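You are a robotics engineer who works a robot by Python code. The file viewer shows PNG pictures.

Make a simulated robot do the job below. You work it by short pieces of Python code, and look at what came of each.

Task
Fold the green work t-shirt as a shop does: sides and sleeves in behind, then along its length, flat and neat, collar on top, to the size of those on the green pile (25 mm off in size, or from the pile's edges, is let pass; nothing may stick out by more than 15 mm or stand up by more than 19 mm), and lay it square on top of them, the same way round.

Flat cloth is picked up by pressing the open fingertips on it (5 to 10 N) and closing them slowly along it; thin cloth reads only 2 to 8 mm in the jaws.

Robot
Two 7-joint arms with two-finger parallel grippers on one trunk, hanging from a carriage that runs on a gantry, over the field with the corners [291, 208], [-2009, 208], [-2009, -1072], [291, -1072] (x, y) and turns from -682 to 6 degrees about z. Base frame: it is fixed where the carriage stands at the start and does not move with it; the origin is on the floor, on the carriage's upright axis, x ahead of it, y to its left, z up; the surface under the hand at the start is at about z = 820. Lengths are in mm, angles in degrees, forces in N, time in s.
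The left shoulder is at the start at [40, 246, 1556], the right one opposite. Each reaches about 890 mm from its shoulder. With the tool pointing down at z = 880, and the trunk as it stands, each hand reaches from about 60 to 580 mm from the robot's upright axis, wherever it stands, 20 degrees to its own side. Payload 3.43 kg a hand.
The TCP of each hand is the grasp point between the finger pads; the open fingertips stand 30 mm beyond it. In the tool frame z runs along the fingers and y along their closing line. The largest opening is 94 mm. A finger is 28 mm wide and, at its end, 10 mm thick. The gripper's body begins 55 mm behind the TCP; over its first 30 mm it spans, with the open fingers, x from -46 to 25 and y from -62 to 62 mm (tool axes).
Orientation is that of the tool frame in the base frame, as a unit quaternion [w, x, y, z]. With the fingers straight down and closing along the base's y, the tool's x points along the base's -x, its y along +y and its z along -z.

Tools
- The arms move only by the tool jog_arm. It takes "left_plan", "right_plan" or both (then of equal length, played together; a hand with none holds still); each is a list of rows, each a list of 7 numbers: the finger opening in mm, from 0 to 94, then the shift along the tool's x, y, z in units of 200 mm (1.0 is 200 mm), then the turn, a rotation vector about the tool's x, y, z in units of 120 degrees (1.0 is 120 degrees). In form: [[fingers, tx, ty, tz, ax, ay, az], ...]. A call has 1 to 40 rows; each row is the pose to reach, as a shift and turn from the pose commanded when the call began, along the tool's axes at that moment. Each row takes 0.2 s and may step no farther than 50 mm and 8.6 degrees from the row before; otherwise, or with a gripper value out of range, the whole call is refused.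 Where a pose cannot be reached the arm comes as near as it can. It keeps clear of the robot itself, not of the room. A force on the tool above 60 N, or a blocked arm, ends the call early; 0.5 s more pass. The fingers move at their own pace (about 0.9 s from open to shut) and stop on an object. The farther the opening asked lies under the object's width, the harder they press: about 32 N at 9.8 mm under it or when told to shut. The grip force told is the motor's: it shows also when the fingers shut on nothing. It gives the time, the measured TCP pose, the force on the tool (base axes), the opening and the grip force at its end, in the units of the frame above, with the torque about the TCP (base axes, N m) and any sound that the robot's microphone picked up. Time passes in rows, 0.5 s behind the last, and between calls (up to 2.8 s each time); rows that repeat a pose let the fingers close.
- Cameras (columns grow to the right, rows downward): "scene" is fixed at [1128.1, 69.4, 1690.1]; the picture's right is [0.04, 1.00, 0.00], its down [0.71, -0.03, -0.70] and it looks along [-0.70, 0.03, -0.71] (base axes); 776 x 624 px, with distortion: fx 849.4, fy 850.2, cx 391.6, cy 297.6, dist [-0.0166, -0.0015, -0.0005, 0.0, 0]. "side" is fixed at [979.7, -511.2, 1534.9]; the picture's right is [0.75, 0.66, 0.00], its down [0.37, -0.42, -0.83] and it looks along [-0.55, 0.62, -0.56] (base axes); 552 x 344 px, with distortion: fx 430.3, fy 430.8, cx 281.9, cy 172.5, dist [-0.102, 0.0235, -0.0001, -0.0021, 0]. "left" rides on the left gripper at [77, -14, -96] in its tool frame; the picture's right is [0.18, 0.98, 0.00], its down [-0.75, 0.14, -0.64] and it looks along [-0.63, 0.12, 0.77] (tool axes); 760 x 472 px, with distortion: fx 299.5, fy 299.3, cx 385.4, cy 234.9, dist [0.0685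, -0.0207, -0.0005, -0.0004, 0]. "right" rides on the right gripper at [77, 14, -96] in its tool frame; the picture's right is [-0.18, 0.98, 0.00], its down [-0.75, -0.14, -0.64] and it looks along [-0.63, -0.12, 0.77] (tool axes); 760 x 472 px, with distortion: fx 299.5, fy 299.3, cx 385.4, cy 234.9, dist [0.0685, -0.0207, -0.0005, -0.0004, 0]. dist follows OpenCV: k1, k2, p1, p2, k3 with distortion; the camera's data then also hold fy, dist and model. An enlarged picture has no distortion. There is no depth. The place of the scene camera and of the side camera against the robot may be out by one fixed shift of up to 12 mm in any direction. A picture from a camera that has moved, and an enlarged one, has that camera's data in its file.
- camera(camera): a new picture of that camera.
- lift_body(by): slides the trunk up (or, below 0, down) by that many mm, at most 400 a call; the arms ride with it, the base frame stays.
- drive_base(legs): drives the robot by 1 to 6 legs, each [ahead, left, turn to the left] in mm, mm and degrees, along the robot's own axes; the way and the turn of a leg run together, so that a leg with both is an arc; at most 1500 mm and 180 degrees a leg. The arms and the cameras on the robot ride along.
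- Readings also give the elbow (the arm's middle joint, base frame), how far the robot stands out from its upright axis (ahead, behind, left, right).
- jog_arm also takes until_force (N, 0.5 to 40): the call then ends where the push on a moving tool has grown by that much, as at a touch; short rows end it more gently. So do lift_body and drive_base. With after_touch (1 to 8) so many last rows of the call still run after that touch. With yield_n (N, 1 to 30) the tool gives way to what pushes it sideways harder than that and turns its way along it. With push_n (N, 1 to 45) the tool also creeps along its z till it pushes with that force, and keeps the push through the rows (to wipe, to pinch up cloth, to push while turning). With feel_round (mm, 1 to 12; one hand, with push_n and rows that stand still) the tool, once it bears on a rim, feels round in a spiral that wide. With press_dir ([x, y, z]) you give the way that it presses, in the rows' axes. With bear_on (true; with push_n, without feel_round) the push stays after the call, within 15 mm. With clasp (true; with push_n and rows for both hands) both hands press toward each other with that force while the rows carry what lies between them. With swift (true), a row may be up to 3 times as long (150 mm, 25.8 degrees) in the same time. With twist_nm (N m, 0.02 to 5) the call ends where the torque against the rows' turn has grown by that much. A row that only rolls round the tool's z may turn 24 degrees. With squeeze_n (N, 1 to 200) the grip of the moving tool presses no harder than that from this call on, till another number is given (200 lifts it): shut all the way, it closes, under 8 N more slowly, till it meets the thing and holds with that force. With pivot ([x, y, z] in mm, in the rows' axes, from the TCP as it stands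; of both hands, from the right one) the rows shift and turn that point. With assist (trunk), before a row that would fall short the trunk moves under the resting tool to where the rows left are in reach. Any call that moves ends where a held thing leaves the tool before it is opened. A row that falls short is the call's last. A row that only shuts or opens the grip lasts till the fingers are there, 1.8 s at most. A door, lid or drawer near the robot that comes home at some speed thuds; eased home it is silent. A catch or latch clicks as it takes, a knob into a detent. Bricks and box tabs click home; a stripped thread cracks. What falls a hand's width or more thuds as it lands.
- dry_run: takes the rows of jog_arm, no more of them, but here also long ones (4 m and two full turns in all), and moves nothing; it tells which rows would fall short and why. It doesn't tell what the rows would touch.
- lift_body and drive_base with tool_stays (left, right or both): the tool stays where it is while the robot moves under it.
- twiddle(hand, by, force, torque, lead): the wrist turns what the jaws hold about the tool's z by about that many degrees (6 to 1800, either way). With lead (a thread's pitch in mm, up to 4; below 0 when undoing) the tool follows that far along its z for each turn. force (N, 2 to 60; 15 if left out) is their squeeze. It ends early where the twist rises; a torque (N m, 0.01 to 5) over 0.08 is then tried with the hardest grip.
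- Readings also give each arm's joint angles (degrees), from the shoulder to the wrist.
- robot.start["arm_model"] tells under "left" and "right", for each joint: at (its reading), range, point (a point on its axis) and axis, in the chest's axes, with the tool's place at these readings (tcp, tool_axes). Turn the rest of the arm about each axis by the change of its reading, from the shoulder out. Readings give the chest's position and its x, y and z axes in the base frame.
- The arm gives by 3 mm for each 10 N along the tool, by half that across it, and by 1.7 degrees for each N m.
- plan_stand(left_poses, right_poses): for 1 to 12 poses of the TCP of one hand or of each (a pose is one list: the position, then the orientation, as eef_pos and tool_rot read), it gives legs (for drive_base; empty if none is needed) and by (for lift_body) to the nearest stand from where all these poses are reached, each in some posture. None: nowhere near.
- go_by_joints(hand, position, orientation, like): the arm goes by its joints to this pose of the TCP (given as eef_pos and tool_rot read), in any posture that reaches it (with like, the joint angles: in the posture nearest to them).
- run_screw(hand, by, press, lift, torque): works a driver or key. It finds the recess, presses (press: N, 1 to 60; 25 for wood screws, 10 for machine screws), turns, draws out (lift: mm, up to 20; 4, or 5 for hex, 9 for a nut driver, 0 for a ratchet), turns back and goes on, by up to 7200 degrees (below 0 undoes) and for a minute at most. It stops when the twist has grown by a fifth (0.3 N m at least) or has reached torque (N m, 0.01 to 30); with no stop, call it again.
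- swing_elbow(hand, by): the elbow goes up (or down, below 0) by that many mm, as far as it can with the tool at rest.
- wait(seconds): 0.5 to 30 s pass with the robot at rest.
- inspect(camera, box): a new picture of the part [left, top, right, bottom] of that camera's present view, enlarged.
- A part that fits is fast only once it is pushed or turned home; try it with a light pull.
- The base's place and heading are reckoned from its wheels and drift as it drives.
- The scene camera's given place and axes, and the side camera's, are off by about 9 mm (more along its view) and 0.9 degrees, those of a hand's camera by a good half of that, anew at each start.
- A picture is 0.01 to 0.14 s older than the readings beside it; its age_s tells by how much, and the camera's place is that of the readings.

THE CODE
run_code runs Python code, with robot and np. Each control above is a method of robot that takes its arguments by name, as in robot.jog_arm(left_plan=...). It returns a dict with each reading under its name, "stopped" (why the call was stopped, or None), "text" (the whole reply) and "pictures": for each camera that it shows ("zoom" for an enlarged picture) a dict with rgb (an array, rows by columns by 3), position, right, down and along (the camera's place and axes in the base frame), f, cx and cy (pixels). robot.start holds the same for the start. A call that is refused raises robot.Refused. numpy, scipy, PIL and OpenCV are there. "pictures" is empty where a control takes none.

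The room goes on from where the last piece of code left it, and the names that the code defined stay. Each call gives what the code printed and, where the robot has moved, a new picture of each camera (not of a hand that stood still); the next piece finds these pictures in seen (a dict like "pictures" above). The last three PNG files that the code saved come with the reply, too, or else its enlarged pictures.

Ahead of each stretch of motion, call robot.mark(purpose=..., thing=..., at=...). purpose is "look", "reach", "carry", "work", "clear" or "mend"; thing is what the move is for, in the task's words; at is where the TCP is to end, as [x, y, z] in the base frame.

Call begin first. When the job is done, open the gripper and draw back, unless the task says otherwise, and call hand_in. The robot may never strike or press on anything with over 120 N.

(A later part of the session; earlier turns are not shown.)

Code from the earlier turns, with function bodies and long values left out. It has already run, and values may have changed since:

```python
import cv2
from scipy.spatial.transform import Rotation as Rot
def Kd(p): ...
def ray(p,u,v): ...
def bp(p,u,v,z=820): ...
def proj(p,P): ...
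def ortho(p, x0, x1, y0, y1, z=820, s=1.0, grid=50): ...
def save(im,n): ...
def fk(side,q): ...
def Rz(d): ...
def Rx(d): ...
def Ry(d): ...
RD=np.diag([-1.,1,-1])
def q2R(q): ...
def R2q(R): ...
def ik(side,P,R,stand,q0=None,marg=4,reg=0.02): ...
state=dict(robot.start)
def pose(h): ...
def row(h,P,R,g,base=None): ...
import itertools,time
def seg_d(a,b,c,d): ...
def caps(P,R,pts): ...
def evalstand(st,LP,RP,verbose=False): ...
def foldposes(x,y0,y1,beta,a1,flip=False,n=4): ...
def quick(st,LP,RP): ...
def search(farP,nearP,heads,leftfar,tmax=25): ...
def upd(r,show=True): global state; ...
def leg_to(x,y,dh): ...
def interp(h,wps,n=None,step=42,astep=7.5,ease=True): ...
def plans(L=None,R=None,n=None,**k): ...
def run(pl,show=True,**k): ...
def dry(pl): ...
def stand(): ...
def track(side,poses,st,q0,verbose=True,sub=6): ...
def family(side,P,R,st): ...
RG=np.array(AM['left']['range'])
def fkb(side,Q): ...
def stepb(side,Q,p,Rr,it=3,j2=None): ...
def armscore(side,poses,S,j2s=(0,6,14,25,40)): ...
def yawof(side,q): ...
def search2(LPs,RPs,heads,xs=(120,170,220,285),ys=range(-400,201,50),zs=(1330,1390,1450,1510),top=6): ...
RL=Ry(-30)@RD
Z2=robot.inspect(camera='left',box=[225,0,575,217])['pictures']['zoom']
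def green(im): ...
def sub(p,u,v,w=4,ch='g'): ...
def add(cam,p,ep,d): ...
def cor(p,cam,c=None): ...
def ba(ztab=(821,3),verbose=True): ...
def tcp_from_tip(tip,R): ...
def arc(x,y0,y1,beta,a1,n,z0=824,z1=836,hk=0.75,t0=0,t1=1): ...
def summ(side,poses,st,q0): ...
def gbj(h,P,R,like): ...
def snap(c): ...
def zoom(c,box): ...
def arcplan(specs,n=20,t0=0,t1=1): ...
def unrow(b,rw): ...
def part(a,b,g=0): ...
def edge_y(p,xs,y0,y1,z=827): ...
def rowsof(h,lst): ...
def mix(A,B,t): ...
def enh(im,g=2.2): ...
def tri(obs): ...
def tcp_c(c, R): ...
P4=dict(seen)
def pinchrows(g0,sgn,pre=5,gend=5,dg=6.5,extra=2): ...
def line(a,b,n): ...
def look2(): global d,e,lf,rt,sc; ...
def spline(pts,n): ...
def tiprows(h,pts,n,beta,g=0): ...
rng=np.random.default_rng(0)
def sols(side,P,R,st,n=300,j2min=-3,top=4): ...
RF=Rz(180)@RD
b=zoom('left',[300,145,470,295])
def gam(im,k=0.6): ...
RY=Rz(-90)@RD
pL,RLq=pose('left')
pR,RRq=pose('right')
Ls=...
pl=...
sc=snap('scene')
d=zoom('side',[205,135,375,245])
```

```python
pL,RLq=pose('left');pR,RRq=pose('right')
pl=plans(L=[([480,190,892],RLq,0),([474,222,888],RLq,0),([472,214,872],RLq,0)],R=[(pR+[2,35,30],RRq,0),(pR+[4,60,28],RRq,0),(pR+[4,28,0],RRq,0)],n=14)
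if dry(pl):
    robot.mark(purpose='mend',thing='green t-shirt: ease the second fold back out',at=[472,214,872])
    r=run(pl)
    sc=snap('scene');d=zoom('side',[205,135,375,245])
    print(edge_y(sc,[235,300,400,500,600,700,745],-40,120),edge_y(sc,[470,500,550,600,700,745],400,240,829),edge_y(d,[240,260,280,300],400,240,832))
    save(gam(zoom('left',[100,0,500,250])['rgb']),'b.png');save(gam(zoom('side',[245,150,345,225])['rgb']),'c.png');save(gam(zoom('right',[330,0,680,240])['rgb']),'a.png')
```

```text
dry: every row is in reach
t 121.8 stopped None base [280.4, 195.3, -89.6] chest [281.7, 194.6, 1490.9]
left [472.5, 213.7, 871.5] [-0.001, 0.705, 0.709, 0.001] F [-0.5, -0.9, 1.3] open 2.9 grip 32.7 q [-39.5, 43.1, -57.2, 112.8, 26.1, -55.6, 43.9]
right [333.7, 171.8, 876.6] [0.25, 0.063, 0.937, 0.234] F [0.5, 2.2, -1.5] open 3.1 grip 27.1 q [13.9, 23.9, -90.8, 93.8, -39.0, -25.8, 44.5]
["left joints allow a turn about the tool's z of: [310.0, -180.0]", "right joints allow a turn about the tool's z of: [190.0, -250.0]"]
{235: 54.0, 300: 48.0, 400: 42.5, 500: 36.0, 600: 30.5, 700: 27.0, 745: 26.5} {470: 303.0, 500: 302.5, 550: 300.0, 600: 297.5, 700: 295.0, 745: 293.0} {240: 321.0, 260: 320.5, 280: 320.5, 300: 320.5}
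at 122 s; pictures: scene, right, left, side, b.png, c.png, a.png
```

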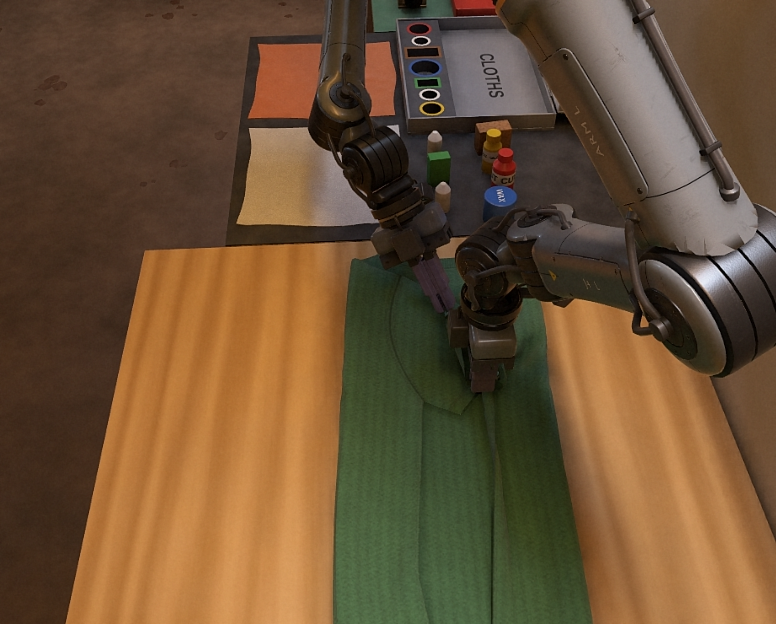

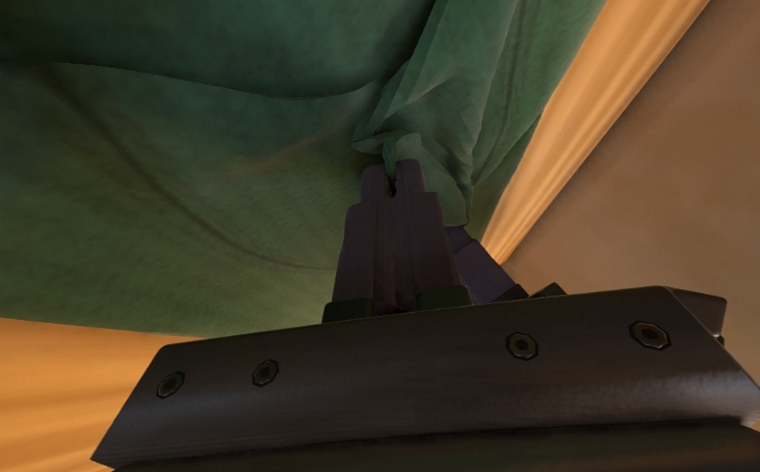

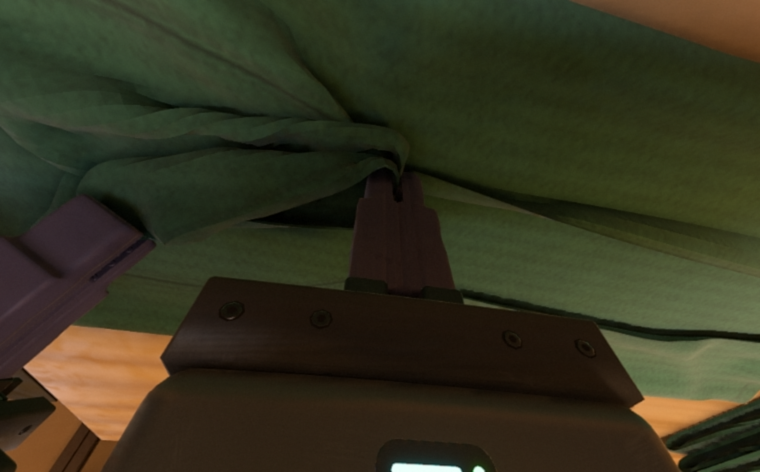

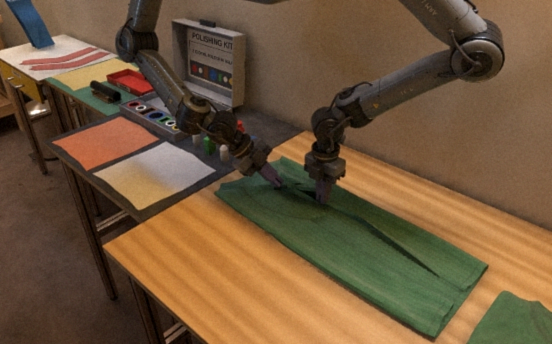

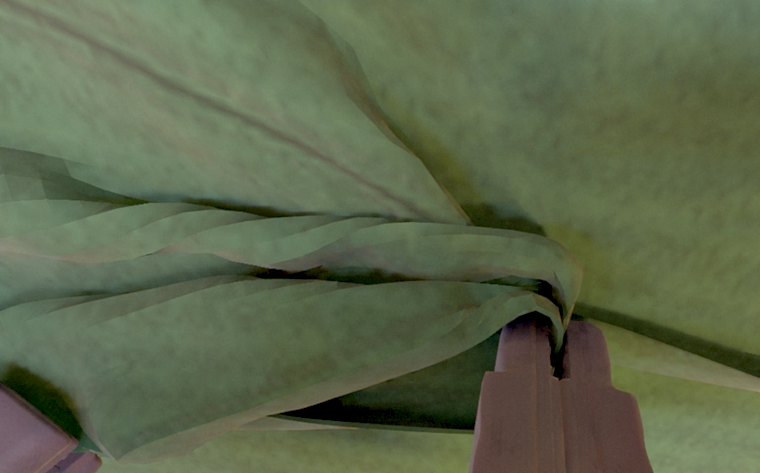

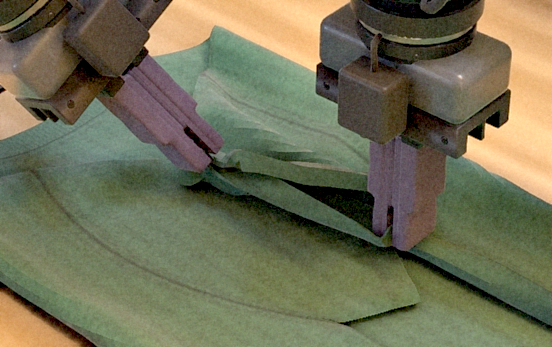

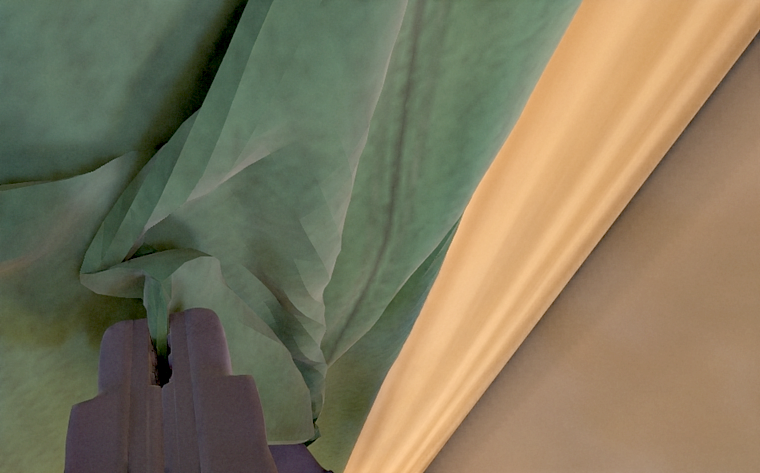

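```python
pL,RLq=pose('left');pR,RRq=pose('right')
Ls=[([472,205,872],RLq,0),([471,194,871],RLq,0),([470,183,869],RLq,0),([469,176,867],RLq,0),([468,173,866],RLq,0),([468,173,866],RLq,18),([468,173,866],RLq,18),([468,173,866],RLq,18),([468,166,867],RLq,18),([469,152,870],RLq,18),([471,140,882],RLq,22),([476,145,910],RLq,30),([480,165,945],RLq,40)]
Rs=[(pR+[0,-5,0],RRq,0),(pR+[0,-12,0],RRq,0),(pR+[0,-20,-1],RRq,0),(pR+[0,-26,-2],RRq,0)]+[(pR+[0,-29,-3],RRq,0)]*9
pl=dict(left_plan=rowsof('left',Ls),right_plan=rowsof('right',Rs))
if dry(pl):
    robot.mark(purpose='mend',thing='green t-shirt: lay the cuff down',at=[480,165,945])
    r=run(pl)
    sc=snap('scene');d=zoom('side',[205,135,375,245]);lf=snap('left')
    print(edge_y(sc,[470,500,550,600,700,745],400,240,829),edge_y(d,[240,260,280,300,350,400],400,240,832))
    b=zoom('left',[130,0,500,230]);d=zoom('side',[245,150,345,225])
    save(gam(b['rgb']),'b.png');save(gam(d['rgb']),'c.png');save(gam(ortho(lf,250,620,60,340,z=838,s=2.4)),'o1.png')
```

```text
dry: every row is in reach
t 125.4 stopped None base [280.4, 195.3, -89.6] chest [281.5, 194.5, 1490.9]
left [479.4, 165.6, 945.5] [-0.001, 0.705, 0.709, 0.001] F [-0.4, -1.7, 0.8] open 40.0 grip 0.0 q [-39.3, 50.1, -54.4, 128.5, 25.5, -66.8, 44.0]
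right [332.7, 142.2, 873.5] [0.249, 0.064, 0.938, 0.235] F [0.7, 2.8, -1.6] open 3.1 grip 27.8 q [16.2, 23.2, -89.0, 91.7, -42.0, -23.4, 45.4]
["left joints allow a turn about the tool's z of: [330.0, -180.0]", "right joints allow a turn about the tool's z of: [180.0, -250.0]"]
{470: 303.5, 500: 303.0, 550: 299.5, 600: 297.0, 700: 293.0, 745: 290.5} {240: 323.0, 260: 322.0, 280: 321.5, 300: 320.5, 350: 275.5, 400: 286.5}
at 125 s; pictures: scene, right, left, side, b.png, c.png, o1.png
```

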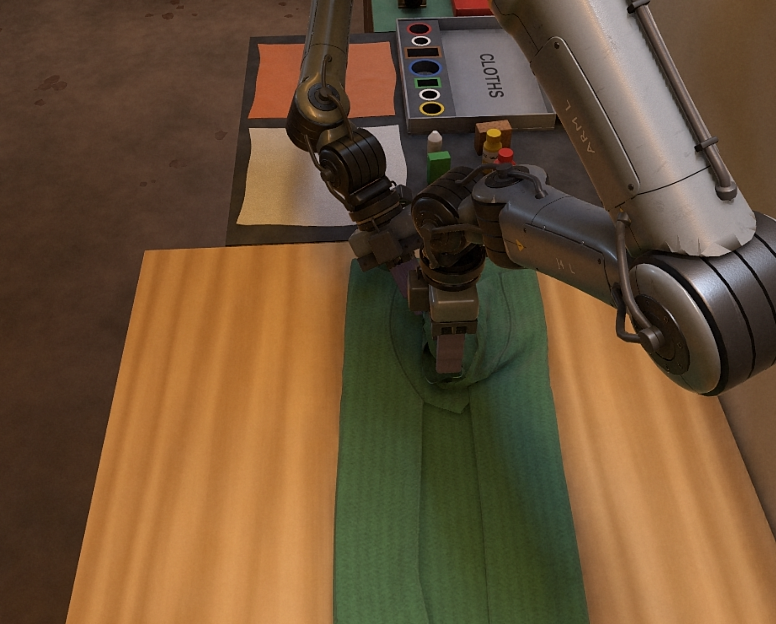

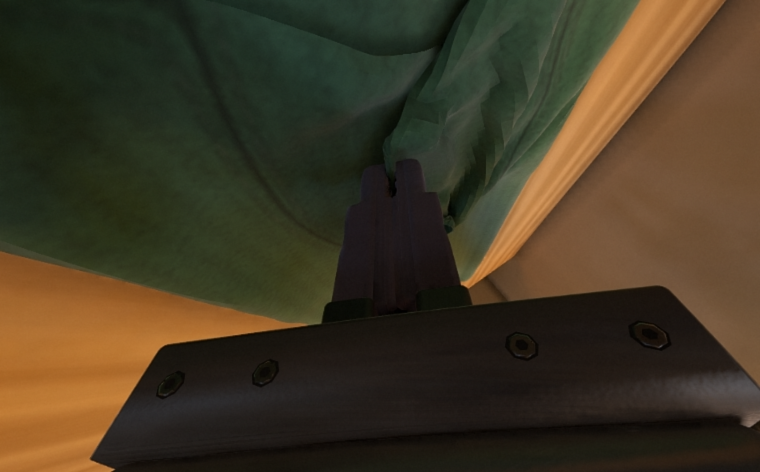

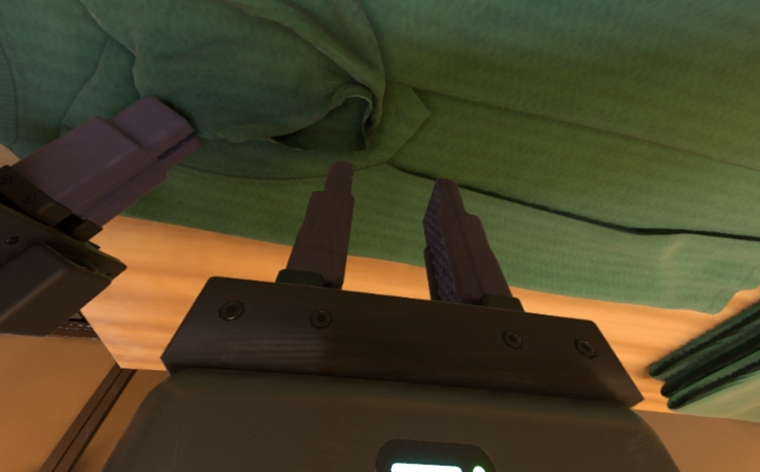

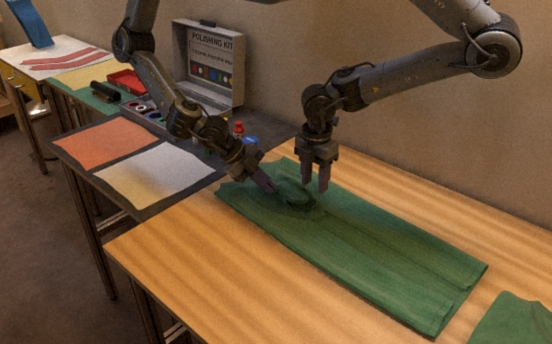

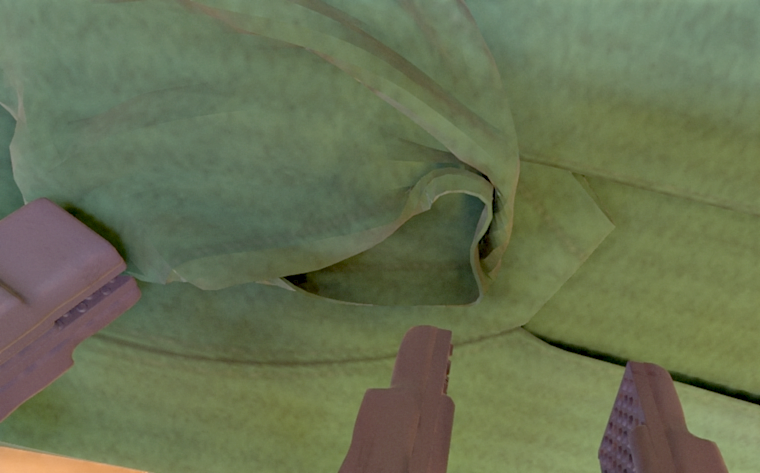

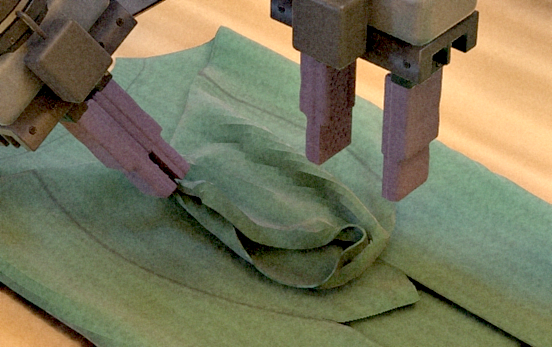

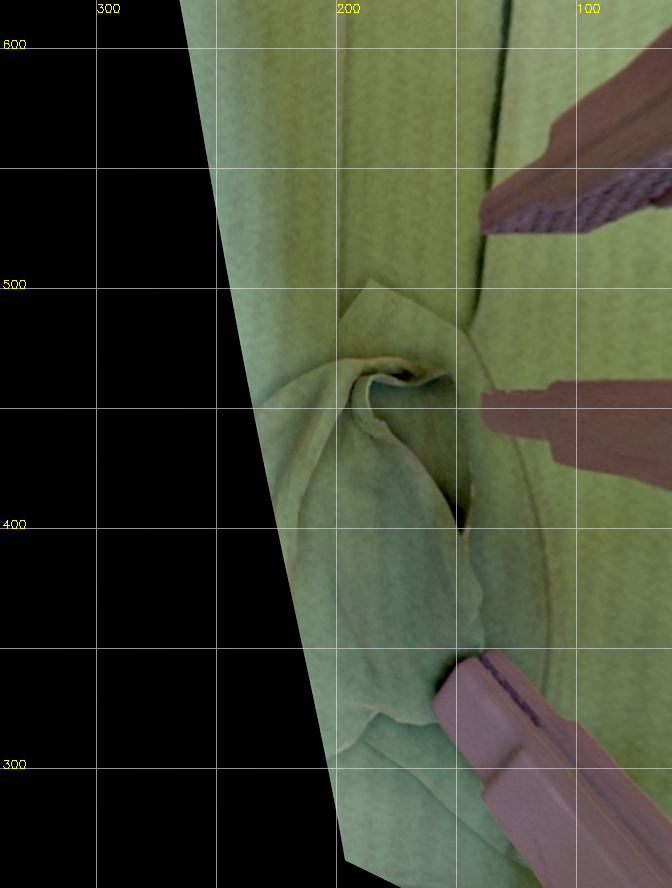

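```python
def bestposture(side,poses,S,nseed=10):
    # best margin over random start postures, following the poses by least joint motion
    S=np.array(S,float);n=len(S);SS=np.repeat(S,nseed,0);N=len(SS)
    Bt=Rot.from_euler('z',-SS[:,2:3],degrees=True).as_matrix();c=SS[:,[0,1,3]]
    loc=lambda P,R:(np.einsum('nij,nj->ni',Bt,np.array(P)-c),Bt@R)
    Q=rng.uniform(RG[:,0]*0.6,RG[:,1]*0.6,(N,7));Q[:,3]=rng.uniform(30,110,N);Q[:,0]=rng.uniform(-30,80,N);Q[:,1]=rng.uniform(5,60,N)
    Q,e,pts=stepb(side,Q,*loc(*poses[0]),30);Q0=Q.copy();m=np.full(N,99.)
    for P,R in poses:
        p,Rr=loc(P,R);Q,e,pts=stepb(side,Q,p,Rr,3)
        mm=np.minimum(np.minimum(Q-RG[:,0],RG[:,1]-Q).min(1),(Q[:,1]+8)*1.5);mm=np.minimum(mm,(Q[:,3]-8)/1.2)
        for a_ in (pts[:,4],pts[:,5],(pts[:,3]+pts[:,4])/2,p):
            dd=np.linalg.norm(a_-np.stack([0*a_[:,0],np.clip(a_[:,1],-130,130),np.maximum(a_[:,2],-50)],1),axis=1)-160
            mm=np.minimum(mm,dd/3)
        W=np.einsum('nji,nkj->nki',Bt,pts[:,1:6])+c[:,None]
        mm=np.minimum(mm,(W[:,2:,2].min(1)-900)/2);mm=np.minimum(mm,(520-65-W[:,:,1].max(1))/1.0)
        m=np.minimum(m,np.where(e>3,-e,mm))
    m=m.reshape(n,-1);b_=m.argmax(1)
    return m.max(1),Q0.reshape(n,-1,7)[np.arange(n),b_],Q.reshape(n,-1,7)[np.arange(n),b_]
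def drape(xo,beta,flip,ys):
    out=[]
    for y in ys:
        R=Rz(-3)@Ry(-beta)@(Rz(180) if flip else np.eye(3))@RD
        tip=np.array([1073+xo+0.05*(y+130),y-0.05*xo,885+(y+130)*0.96]);out.append((tip-R[:,2]*30,R))
    return out
def srch(LP,RP,S,top=3,nseed=6):
    ml,ql,qle=bestposture('left',LP,S,nseed);mr,qr,qre=bestposture('right',RP,S,nseed);m=np.minimum(ml,mr)
    for i in np.argsort(-m)[:top]:print('  ',S[i],round(ml[i],1),round(mr[i],1),ql[i],qr[i])
t0=time.time()
for beta in (40,50):
  for nm,ys in (('all',np.linspace(215,-130,8)),('upper',np.linspace(215,40,5)),('lower',np.linspace(40,-130,5))):
    S=list(itertools.product([288],range(-150,201,50),[-40,-30,-20],[1150,1220,1290,1360]))
    print(beta,nm,'far=left');srch(drape(85,beta,True,ys),drape(-85,beta,False,ys),S,2)
print(time.time()-t0)
```

```text
40 all far=left
   (288, 200, -20, 1290) -150.9 -137.7 [ 95.4  14.2 -47.2  22.1 -61.8 -49.8 -93.1] [ 90.2 -23.  -32.1  25.2 -47.3 -69.1  77.9]
   (288, 200, -20, 1220) -134.3 -167.2 [  96.2   11.2  -23.2   21.8  -48.7  -70.5 -116.2] [ 98.8 -23.  -21.   19.3 -42.5 -73.9  69.2]
40 upper far=left
   (288, 200, -20, 1360) -35.7 -106.8 [  73.3   14.9  -20.3   44.   -42.2  -71.  -117.4] [ 78.6 -23.  -38.7  33.7 -39.1 -69.5  72.8]
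   (288, 200, -20, 1290) -22.2 -136.7 [  73.     6.1   -9.2   49.3    5.8  -83.4 -168.4] [ 85.2 -23.  -29.1  31.4 -40.1 -75.1  69.3]
40 lower far=left
   (288, 50, -20, 1220) -52.9 -39.4 [ 80.   16.6 -41.9  37.4 -54.5 -56.  -93.5] [ 81.4 -23.  -50.7  33.8 -53.5 -58.3  92.3]
   (288, 100, -20, 1150) -57.7 -20.6 [ 94.8   4.1 -45.4  12.9 -50.3 -51.8 -99.5] [ 88.8 -21.7 -45.1  33.9 -65.5 -57.2  97.2]
50 all far=left
   (288, 200, -20, 1220) -117.9 -106.5 [ 91.1  19.3 -39.5  41.  -60.6 -59.8 -92.6] [103.2 -23.  -52.4  23.9 -60.5 -49.1 102.4]
   (288, 200, -30, 1290) -104.8 -122.1 [  63.5   27.5   -8.1   68.8  -52.2  -79.5 -109.9] [100.5 -23.  -68.3  19.9 -53.1 -36.3 105. ]
50 upper far=left
   (288, 200, -20, 1360) -14.9 -35.0 [ 72.   24.  -38.7  55.7 -46.5 -59.8 -97.7] [ 66.5 -23.  -47.4  52.  -15.7 -71.7  56.2]
   (288, 200, -20, 1290) -7.3 -82.5 [ 88.5  24.5 -55.7  47.8 -60.5 -48.6 -79.5] [ 70.3 -23.  -39.4  52.4 -10.7 -77.8  46.1]
50 lower far=left
   (288, 50, -20, 1150) -8.7 -13.4 [ 76.6  20.4 -37.5  53.4 -51.  -63.3 -95.1] [ 67.3 -23.  -41.7  58.  -22.  -77.1  57. ]
   (288, 50, -20, 1220) -25.7 -15.4 [  62.8   18.5  -29.3   60.   -29.4  -66.9 -117. ] [ 72.7 -18.3 -57.5  53.3 -42.1 -63.5  89.4]
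1.9746437072753906
at 125 s; pictures: none, as the robot has not moved
```

```python
pR,RRq=pose('right')
Rs=[(pR+[0,0,-2],RRq,20),(pR+[0,0,-4],RRq,20),(pR+[0,0,-4],RRq,20),(pR+[0,-8,-7],mix(RRq,RL,.15),20),(pR+[0,-22,-8],mix(RRq,RL,.35),20),(pR+[0,-38,-8],mix(RRq,RL,.55),20),(pR+[0,-52,-6],mix(RRq,RL,.75),20),(pR+[0,-64,8],mix(RRq,RL,.9),24),(pR+[-6,-76,40],RL,30),(pR+[-20,-95,80],RL,40)]
pl=dict(right_plan=rowsof('right',Rs))
if dry(pl):
    robot.mark(purpose='clear',thing='green t-shirt sleeve',at=[float(v) for v in Rs[-1][0]])
    r=run(pl)
def lay(y,flip,n=8):
    out=[]
    for t in np.linspace(0,1,n):
        R=Rz(-3)@Ry(-(88-38*t))@Rz(90 if flip else -90)@RD
        tip=np.array([1210-250*t,y,1165-280*t]);out.append((tip-R[:,2]*30,R))
    return out
for fl in (True,False):
    print('camera side',lay(0,fl)[0][1][:,0]*10)
    srch(lay(165,fl),lay(-105,fl),list(itertools.product([288],[0,30,60],[0],[1150,1200,1250,1300,1350])),3,30)
```

```text
dry: every row is in reach
t 127.8 stopped None base [280.4, 195.3, -89.6] chest [281.7, 194.7, 1491.3]
left [479.8, 165.9, 945.3] [0.0, 0.705, 0.709, 0.001] F [-0.5, -1.9, -0.7] open 40.0 grip 0.0 q [-38.4, 50.6, -55.4, 128.4, 25.1, -66.9, 45.1]
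right [313.7, 47.4, 954.0] [0.257, -0.003, 0.966, -0.001] F [0.0, 1.7, -0.1] open 40.0 grip 0.1 q [21.9, 33.5, -90.8, 114.5, -26.4, -46.2, 31.3]
["right joints allow a turn about the tool's z of: [220.0, -240.0]"]
camera side [ -0.5 -10.   -0. ]
   (288, 60, 0, 1150) 21.7 30.6 [ 104.5    6.5 -122.5   41.8   -9.7  -24.5 -142.7] [ 103.3   12.4 -116.2   45.1  -11.1  -29.6   31.1]
   (288, 30, 0, 1300) 21.1 22.4 [  89.1    8.5 -122.9   38.     5.9  -27.6 -150.5] [ 79.7   7.7 -95.6  34.9  10.1 -30.6   1. ]
   (288, 60, 0, 1200) 21.1 31.4 [ 74.3   6.  -54.1  42.    6.5 -26.5 140.7] [ 89.2  15.6 -93.7  45.7  -0.5 -33.    3.9]
camera side [ 0.5 10.  -0. ]
   (288, 30, 0, 1150) 30.3 23.4 [ 83.   13.  -66.5  45.2  -1.9 -28.5 -22. ] [ 102.5    8.6 -115.2   42.2  -12.6  -30.4 -148.6]
   (288, 60, 0, 1200) 24.2 23.3 [ 77.4   8.1 -63.6  42.1   5.1 -27.3 -29. ] [  99.4   12.4 -118.5   45.4   -6.6  -31.7 -148.7]
   (288, 30, 0, 1250) 28.2 23.1 [ 72.8  10.8 -63.6  42.5   8.2 -23.2 -30. ] [  94.4    7.4 -120.5   40.6   -3.9  -33.5 -147.6]
at 128 s; pictures: scene, right, side
```

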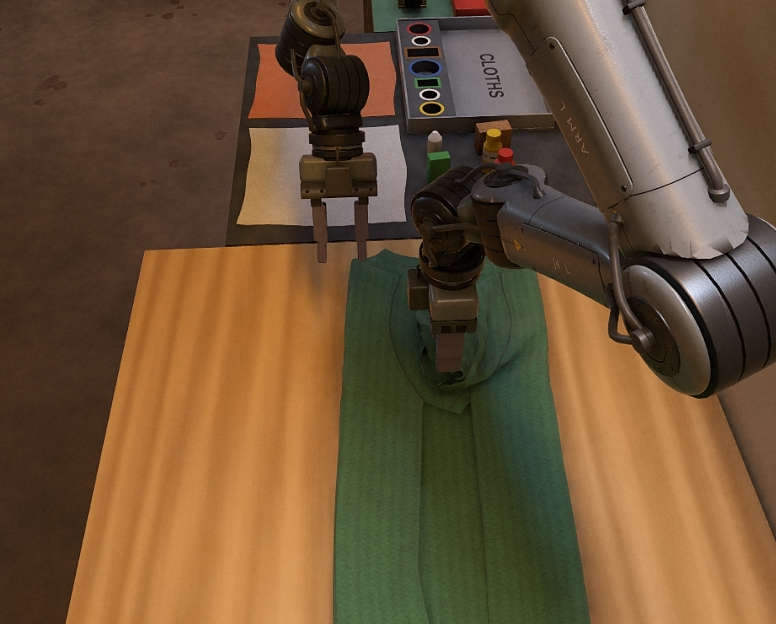

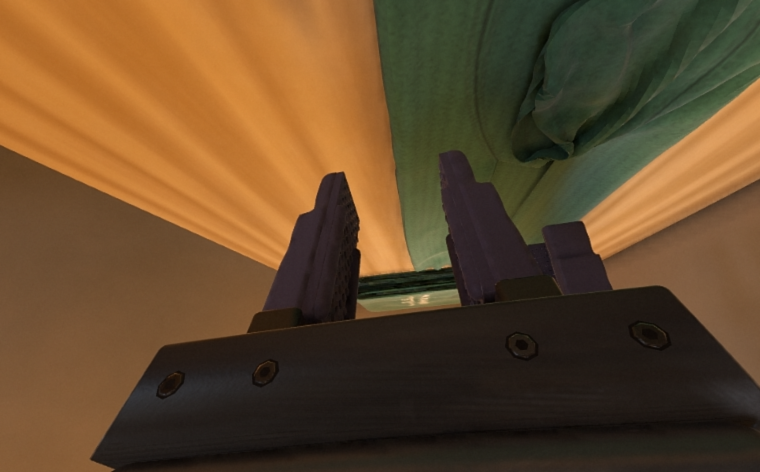

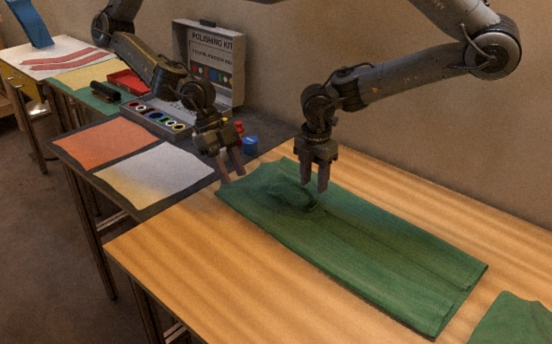

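```python
st=stand()
PL=[425,-135,1010];PR=[140,-135,1010]
ql=ik('left',PL,RF,st,[5,20,-42,108,0,-90,-50],reg=0.05)[0];qr=ik('right',PR,RD,st,[5,20,-42,108,0,-90,-50],reg=0.05)[0];print(ql,qr)
robot.mark(purpose='reach',thing='green t-shirt (turning to face its length)',at=[330,300,1010])
r=gbj('right',PR,RD,qr)
r=gbj('left',PL,RF,ql)
print(state['left_elbow'],state['right_elbow'],state['stands out'])
```

```text
[ -12.7    5.6  -20.6  115.9    3.1 -102.1  -72.1] [ -13.1    5.8  -20.3  116.4    3.4 -102.   -71.9]
t 130.4 stopped None base [280.4, 195.3, -89.6] chest [281.5, 194.5, 1492.0]
left [479.7, 165.6, 945.1] [0.0, 0.705, 0.709, 0.001] F [-0.6, -0.2, -0.2] open 40.0 grip 0.0 q [-38.5, 50.5, -55.1, 128.3, 24.7, -66.8, 45.4]
right [139.7, -134.3, 1010.2] [0.001, 0.001, 1.0, -0.002] F [0.0, 1.2, 0.3] open 40.0 grip 0.1 q [-13.7, 5.3, -19.6, 116.5, 1.7, -101.6, -71.0]
t 133.2 stopped None base [280.4, 195.3, -89.6] chest [281.6, 194.3, 1491.8]
left [425.2, -134.9, 1010.3] [-0.002, 1.0, 0.0, 0.002] F [-1.9, -0.8, 1.2] open 40.0 grip 0.0 q [-12.8, 5.3, -20.2, 115.9, 1.8, -102.3, -71.3]
right [140.0, -134.9, 1010.4] [0.0, 0.001, 1.0, -0.003] F [-2.1, 1.5, -0.8] open 40.0 grip 0.1 q [-13.6, 5.4, -19.7, 116.5, 1.7, -101.7, -70.8]
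[548.0, 203.0, 1155.0] [14.0, 203.0, 1156.0] [380.0, 90.0, 330.0, 330.0]
at 133 s; pictures: scene, right, left, side
```

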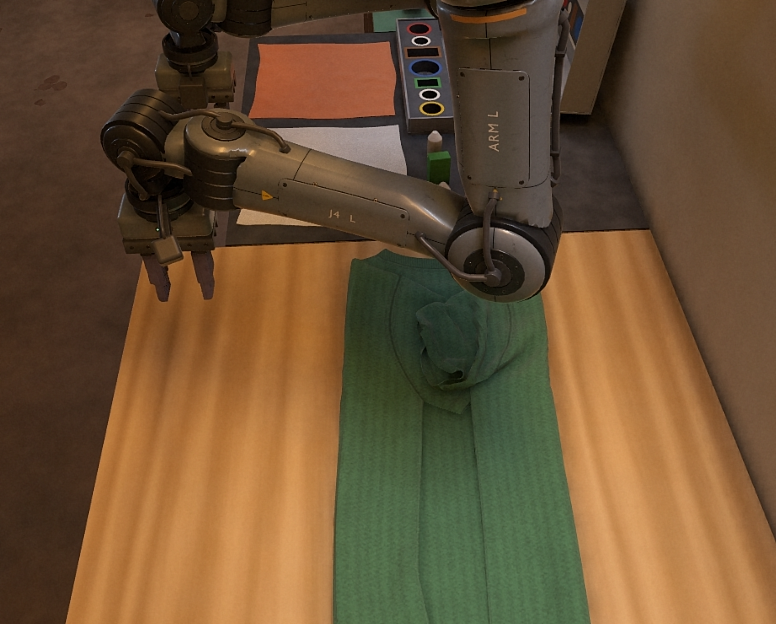

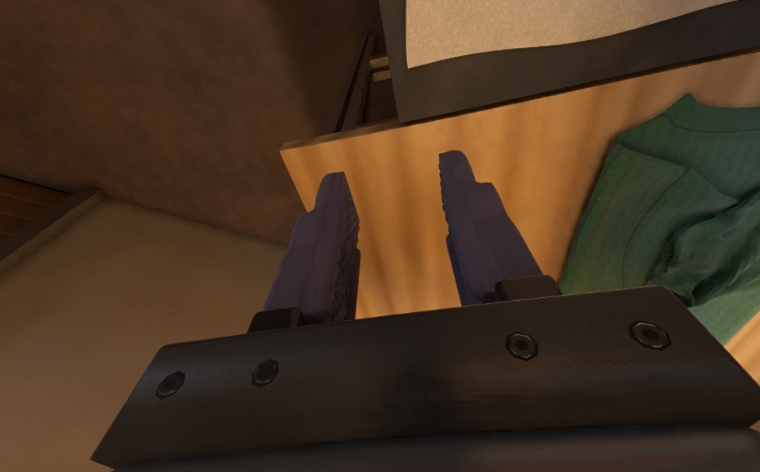

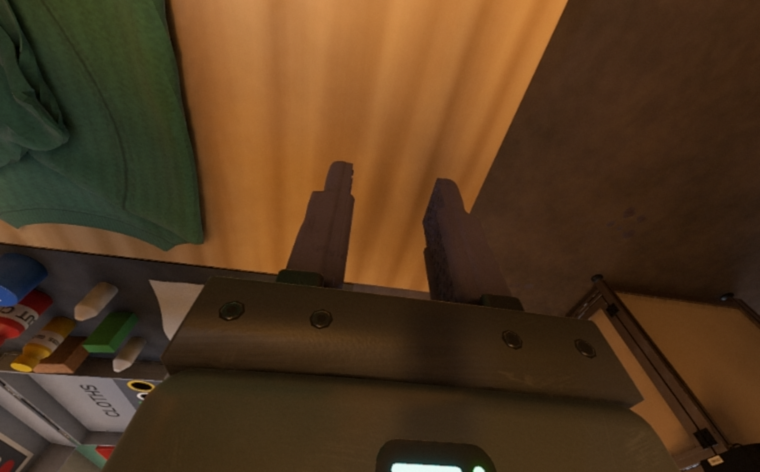

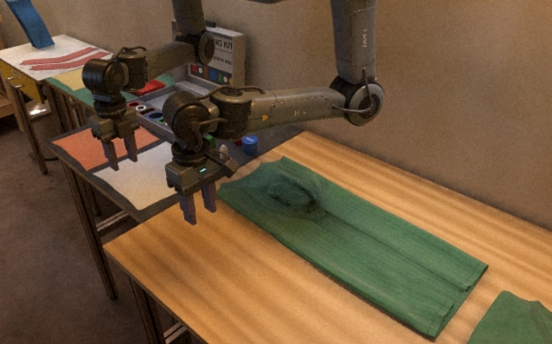

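```python
def hmap(A,B,x0,x1,y0,y1,zs=np.arange(816,880,1.5),s=1.0,win=13):
    def feat(p,z):
        im=ortho(p,x0,x1,y0,y1,z=z,s=s,grid=0).astype(np.float32);g=np.log(im[...,1]+8)
        g=cv2.GaussianBlur(g,(0,0),0.9*s);return g-cv2.GaussianBlur(g,(0,0),4*s),im.sum(2)>0
    C=[];w=int(win*s)|1
    for z in zs:
        fa,ma=feat(A,z);fb,mb=feat(B,z)
        na=fa/np.sqrt(cv2.GaussianBlur(fa*fa,(0,0),4*s)+1e-6);nb=fb/np.sqrt(cv2.GaussianBlur(fb*fb,(0,0),4*s)+1e-6)
        C.append(cv2.GaussianBlur(na*nb*(ma&mb),(0,0),w/2.2))
    C=np.array(C);k=C.argmax(0);return zs[k],C.max(0)
def showh(H,Cf,x0,x1,y0,y1,s=1.0,lo=818,hi=866,th=0.25,up=2):
    im=cv2.applyColorMap(np.clip((H-lo)/(hi-lo)*255,0,255).astype(np.uint8),cv2.COLORMAP_TURBO)[...,::-1].copy();im[Cf<th]=40
    im=cv2.resize(im,None,fx=up,fy=up,interpolation=cv2.INTER_NEAREST)
    for x in np.arange(np.ceil(x0/25)*25,x1,25):
        for y in np.arange(np.ceil(y0/25)*25,y1,25):
            i=int((x1-x)*s);j=int((y1-y)*s)
            if i<H.shape[0] and j<H.shape[1] and Cf[i,j]>th: cv2.putText(im,str(int(round(H[i,j]-820))),(j*up-8,i*up+4),0,0.4,(255,255,255),1)
        cv2.putText(im,str(int(x)),(0,int((x1-x)*s)*up+4),0,0.35,(255,255,0),1)
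    for y in np.arange(np.ceil(y0/50)*50,y1,50):cv2.putText(im,str(int(y)),(int((y1-y)*s)*up-10,10),0,0.35,(255,255,0),1)
    return im
def avgzoom(c,box,n=3):
    ps=[zoom(c,box) for _ in range(n)];p=ps[0];p['rgb']=np.mean([q['rgb'] for q in ps],0).astype(np.uint8);return p
A=avgzoom('scene',[325,235,585,445]);B=avgzoom('side',[205,145,385,260])
H,Cf=hmap(A,B,180,540,10,360)
save(np.hstack([showh(H,Cf,180,540,10,360),gam(ortho(B,180,540,10,360,z=835,s=2))]),'o1.png')
A2=avgzoom('scene',[320,420,600,624]);B2=avgzoom('side',[280,190,500,344])
H,Cf=hmap(A2,B2,500,780,0,340);save(showh(H,Cf,500,780,0,340),'o2.png')
save(gam(A['rgb']),'a.png')
```

```text
at 133 s; pictures: o1.png, o2.png, a.png
```

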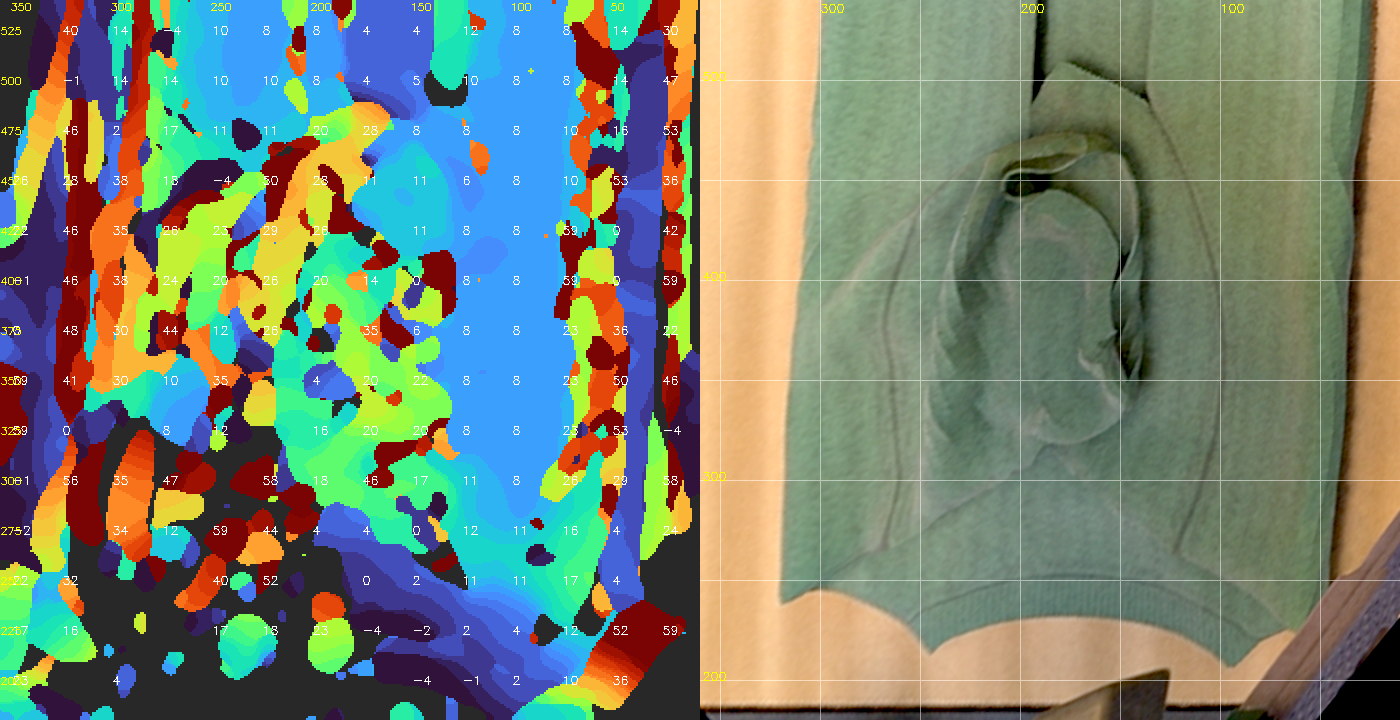

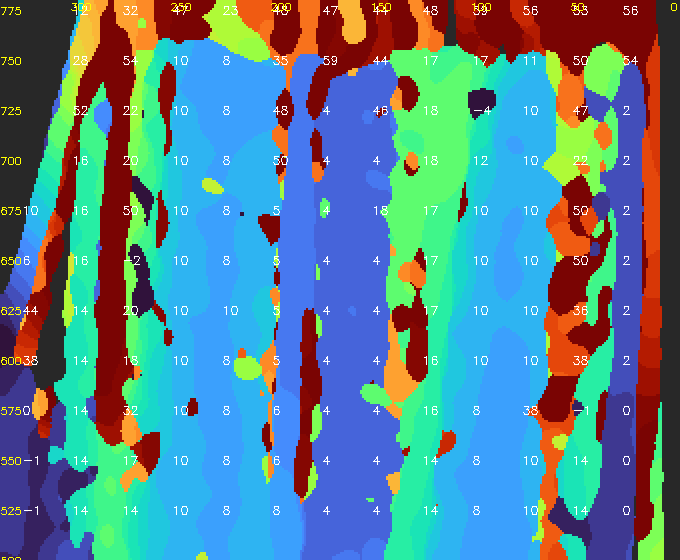

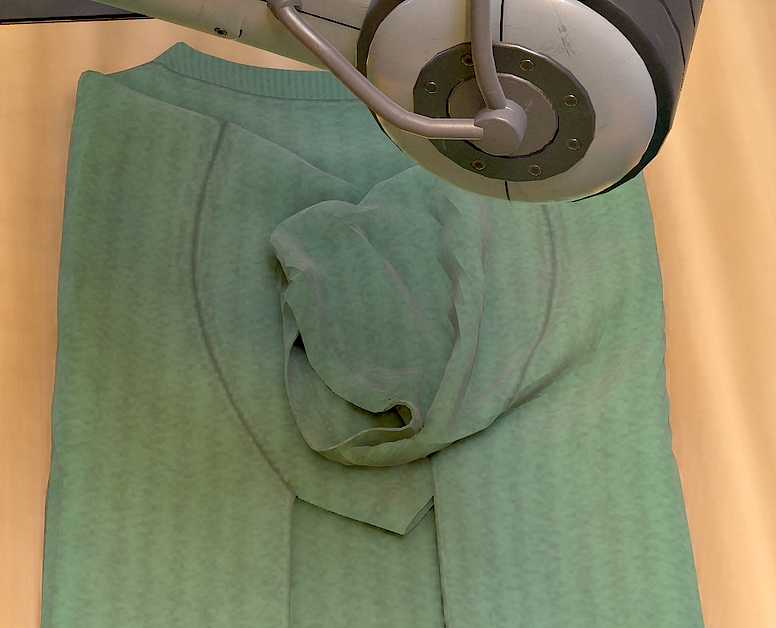

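```python
lg=leg_to(40,150,89.6);print(lg)
# the arc's path
x0,y0,h0=state['robot x, y, heading']
for t in (0.25,.5,.75,1):
    th=np.radians(lg[2]*t);V=np.array([[np.sin(th),-(1-np.cos(th))],[1-np.cos(th),np.sin(th)]])/th
    print(t,np.array([x0,y0])+Rz(h0)[:2,:2]@V@(np.array(lg[:2])*t))
robot.mark(purpose='reach',thing='green t-shirt (facing along it)',at=[370,294,1010])
r=upd(robot.drive_base(legs=[lg]));print(r['text'][-200:])
```

```text
[-153.86703844317952, -223.63912246753932, 89.6]
0.25 [218.3 221.6]
0.5 [150.9 222.2]
0.75 [ 88.3 197.1]
1 [ 40. 150.]
t 137.6 stopped None base [44.4, 131.1, 0.5] chest [43.2, 130.5, 1491.8]
left [371.9, 274.5, 1010.2] [-0.002, 0.706, 0.708, 0.001] F [0.8, -2.5, 1.6] open 40.0 grip 0.0 q [-12.8, 5.4, -20.2, 115.9, 1.8, -102.2, -71.1]
right [372.4, -10.7, 1010.3] [0.002, -0.707, 0.707, -0.001] F [-0.6, -1.2, 0.0] open 40.0 grip 0.1 q [-13.6, 5.4, -19.7, 116.5, 1.7, -101.7, -70.8]
, heading: [44.4, 131.1, 0.5]
stands out: [380.0, 90.0, 330.0, 330.0]
chest position: [43.2, 130.5, 1491.8]
chest axes: [[1.0, 0.008, -0.0001], [-0.008, 1.0, 0.0], [0.0001, 0.0, 1.0]]
cut short: leg 1
at 138 s; pictures: scene, right, left, side
```

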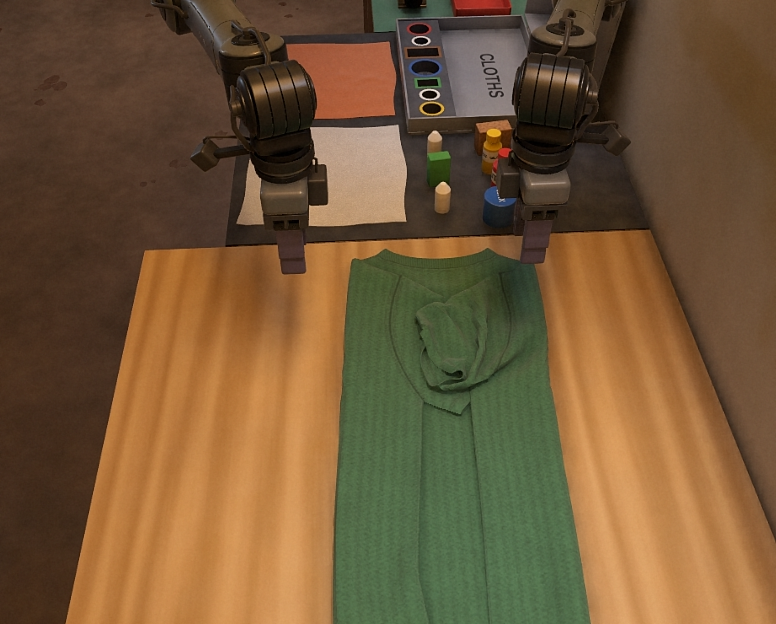

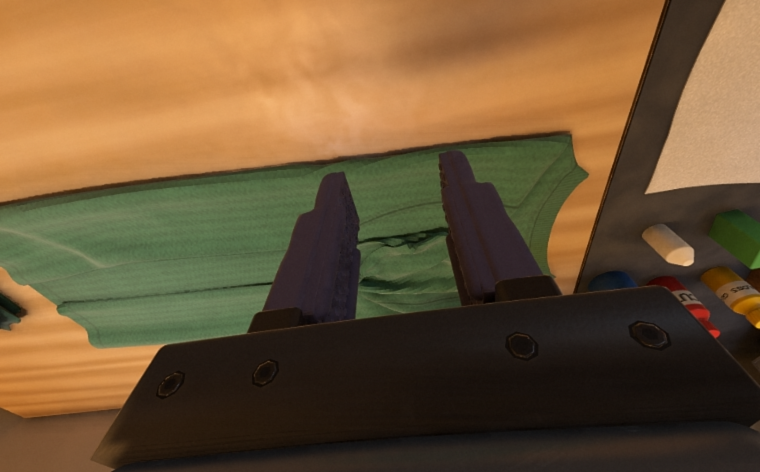

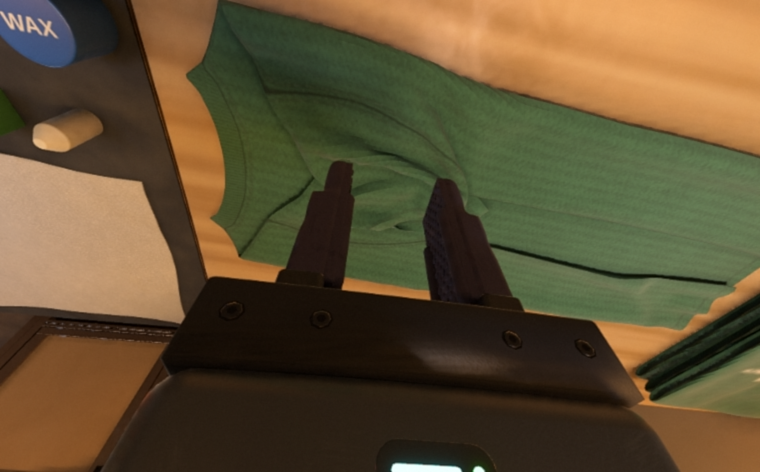

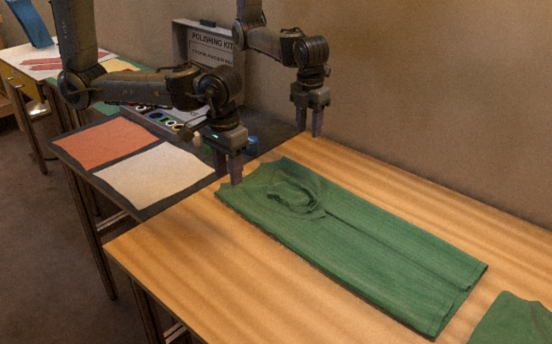

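```python
sc=cor(seen['scene'],'scene');lf=cor(seen['left'],'left');rt=cor(seen['right'],'right');sd=cor(seen['side'],'side')
print('nkR',bp(sc,*sub(sc,386,249),823),bp(lf,*sub(lf,211,218),823),bp(rt,*sub(rt,589,175),823))
print('nkL',bp(sc,*sub(sc,488,249),823),bp(lf,*sub(lf,187,76),823))
def fingertips(h,s=None):
    s=s or state;P=np.array(s[h+'_eef_pos']);R=q2R(s[h+'_tool_rot']);g=s[h+'_opening']/2
    return [P+R@[sx*13,sy*(g+k),30] for sy in(-1,1) for sx in (-1,1) for k in (0,)]
z1=zoom('scene',[255,215,335,285]);z2=zoom('scene',[495,205,575,275])
ims=[]
for zz,h in((z1,'right'),(z2,'left')):
    im=zz['rgb'].copy()
    for u,v in proj(zz,fingertips(h)):cv2.circle(im,(int(u),int(v)),3,(255,255,0),-1)
    ims.append(im)
save(np.hstack(ims),'a.png');print(z1['f'])
```

```text
nkR [192.  106.4 823. ] [192.8 108.2 823. ] [192.6 107.1 823. ]
nkL [198.6 258.8 823. ] [199.8 261.6 823. ]
7631.0
at 138 s; pictures: a.png
```

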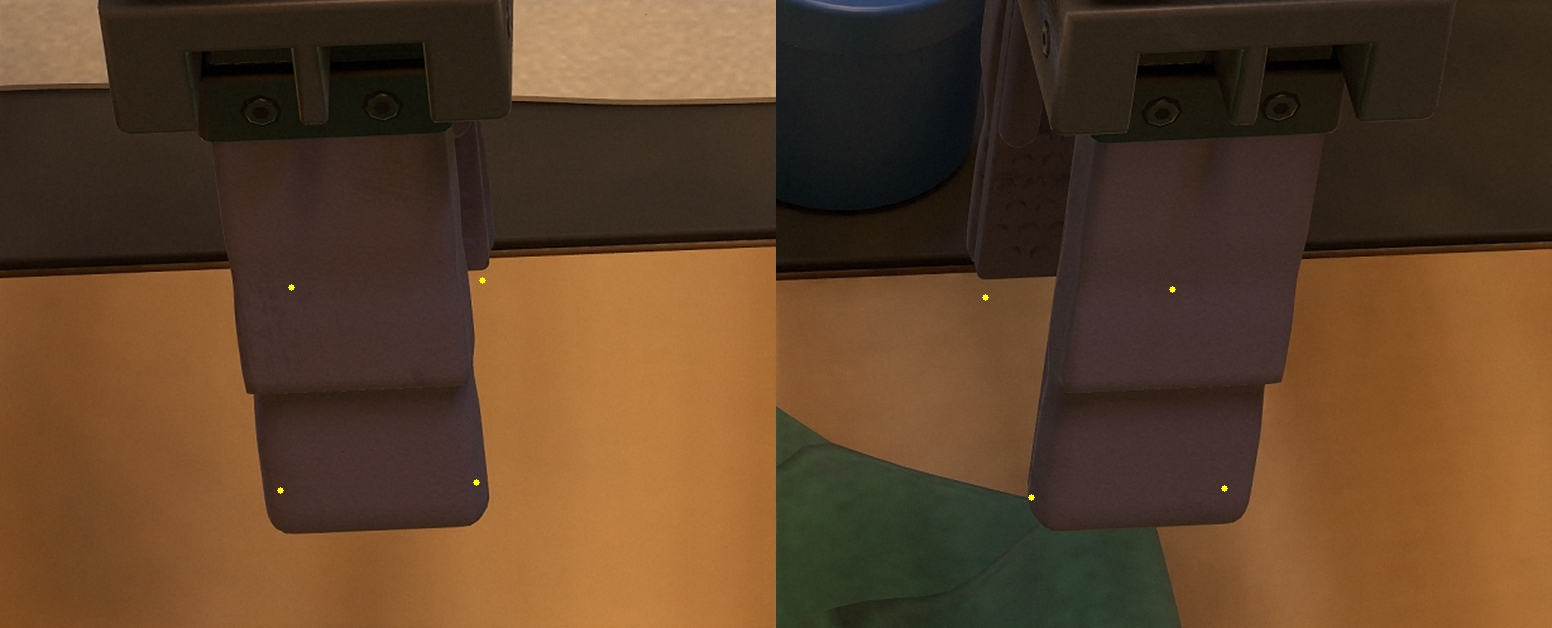

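```python
def edge_x(p,ys,x0,x1,z):
    out=[]
    for y in ys:
        xs=np.linspace(x0,x1,int(abs(x1-x0)*2)+1);uv=proj(p,np.c_[xs,np.full(len(xs),y),np.full(len(xs),z)]).astype(np.float32)
        g=cv2.remap(green(p['rgb']),uv[:,0:1],uv[:,1:2],cv2.INTER_LINEAR,borderValue=-1)[:,0]
        k=np.where((g[:-16]<-0.06)&(g[1:-15]>=-0.06)&(g[16:]>-0.03)&(g[:-16]>-0.9))[0]
        out.append(round(float(xs[k[0]]),1) if len(k) else None)
    return out
zc=cor(Z2,'left');p4=cor(P4['left'],'left')
for z in (850,858,866,874):
    print(z,edge_x(zc,[150,100,50,0,-120],1300,1150,z),[bp(p4,u,v,z)[:2] for u,v in((0,441),(50,445),(100,447))])
print('neck far',tri([(zc,559,387),(p4,163,385)]))
im=cv2.resize(P4['left']['rgb'][200:472,0:300],None,fx=3,fy=3,interpolation=cv2.INTER_CUBIC);save(im,'a.png')
print(edge_y(sc,[235,300,400,500,600,700,745],-40,120,828),edge_y(sc,[260,300,350,400,500,600,700,745],400,240,828))
print(edge_y(rt,[260,300,500,600,700],-40,120,828),edge_y(lf,[260,300,400,500,600,700],400,240,828))
```

```text
850 [1254.0, 1251.5, 1246.0, 1240.0, 1232.5] [array([1308.3,  -45.1]), array([1312.2,    8.1]), array([1311.9,   64.1])]
858 [1243.5, 1241.0, 1236.0, 1230.0, 1222.0] [array([1278.6,  -23.3]), array([1282.3,   26.9]), array([1282. ,   79.6])]
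866 [1232.5, 1230.5, 1225.5, 1219.5, 1211.5] [array([1248.9,   -1.4]), array([1252.4,   45.7]), array([1252.1,   95.2])]
874 [1221.5, 1220.0, 1215.0, 1209.0, 1201.5] [array([1219.2,   20.5]), array([1222.5,   64.5]), array([1222.2,  110.8])]
neck far (array([1126.5,  191.6,  868.1]), [array([ -4.8, -24.1]), array([ 1.6, 21.7])])
{235: 54.0, 300: 48.0, 400: 42.5, 500: 36.0, 600: 30.5, 700: 27.0, 745: 26.5} {260: 320.5, 300: 319.5, 350: 317.0, 400: 312.0, 500: 303.5, 600: 298.5, 700: 294.5, 745: 292.0}
{260: 53.0, 300: 48.0, 500: 35.0, 600: 31.0, 700: 28.0} {260: 320.0, 300: 320.5, 400: 312.5, 500: 301.5, 600: 295.5, 700: 291.0}
at 138 s; pictures: a.png
```

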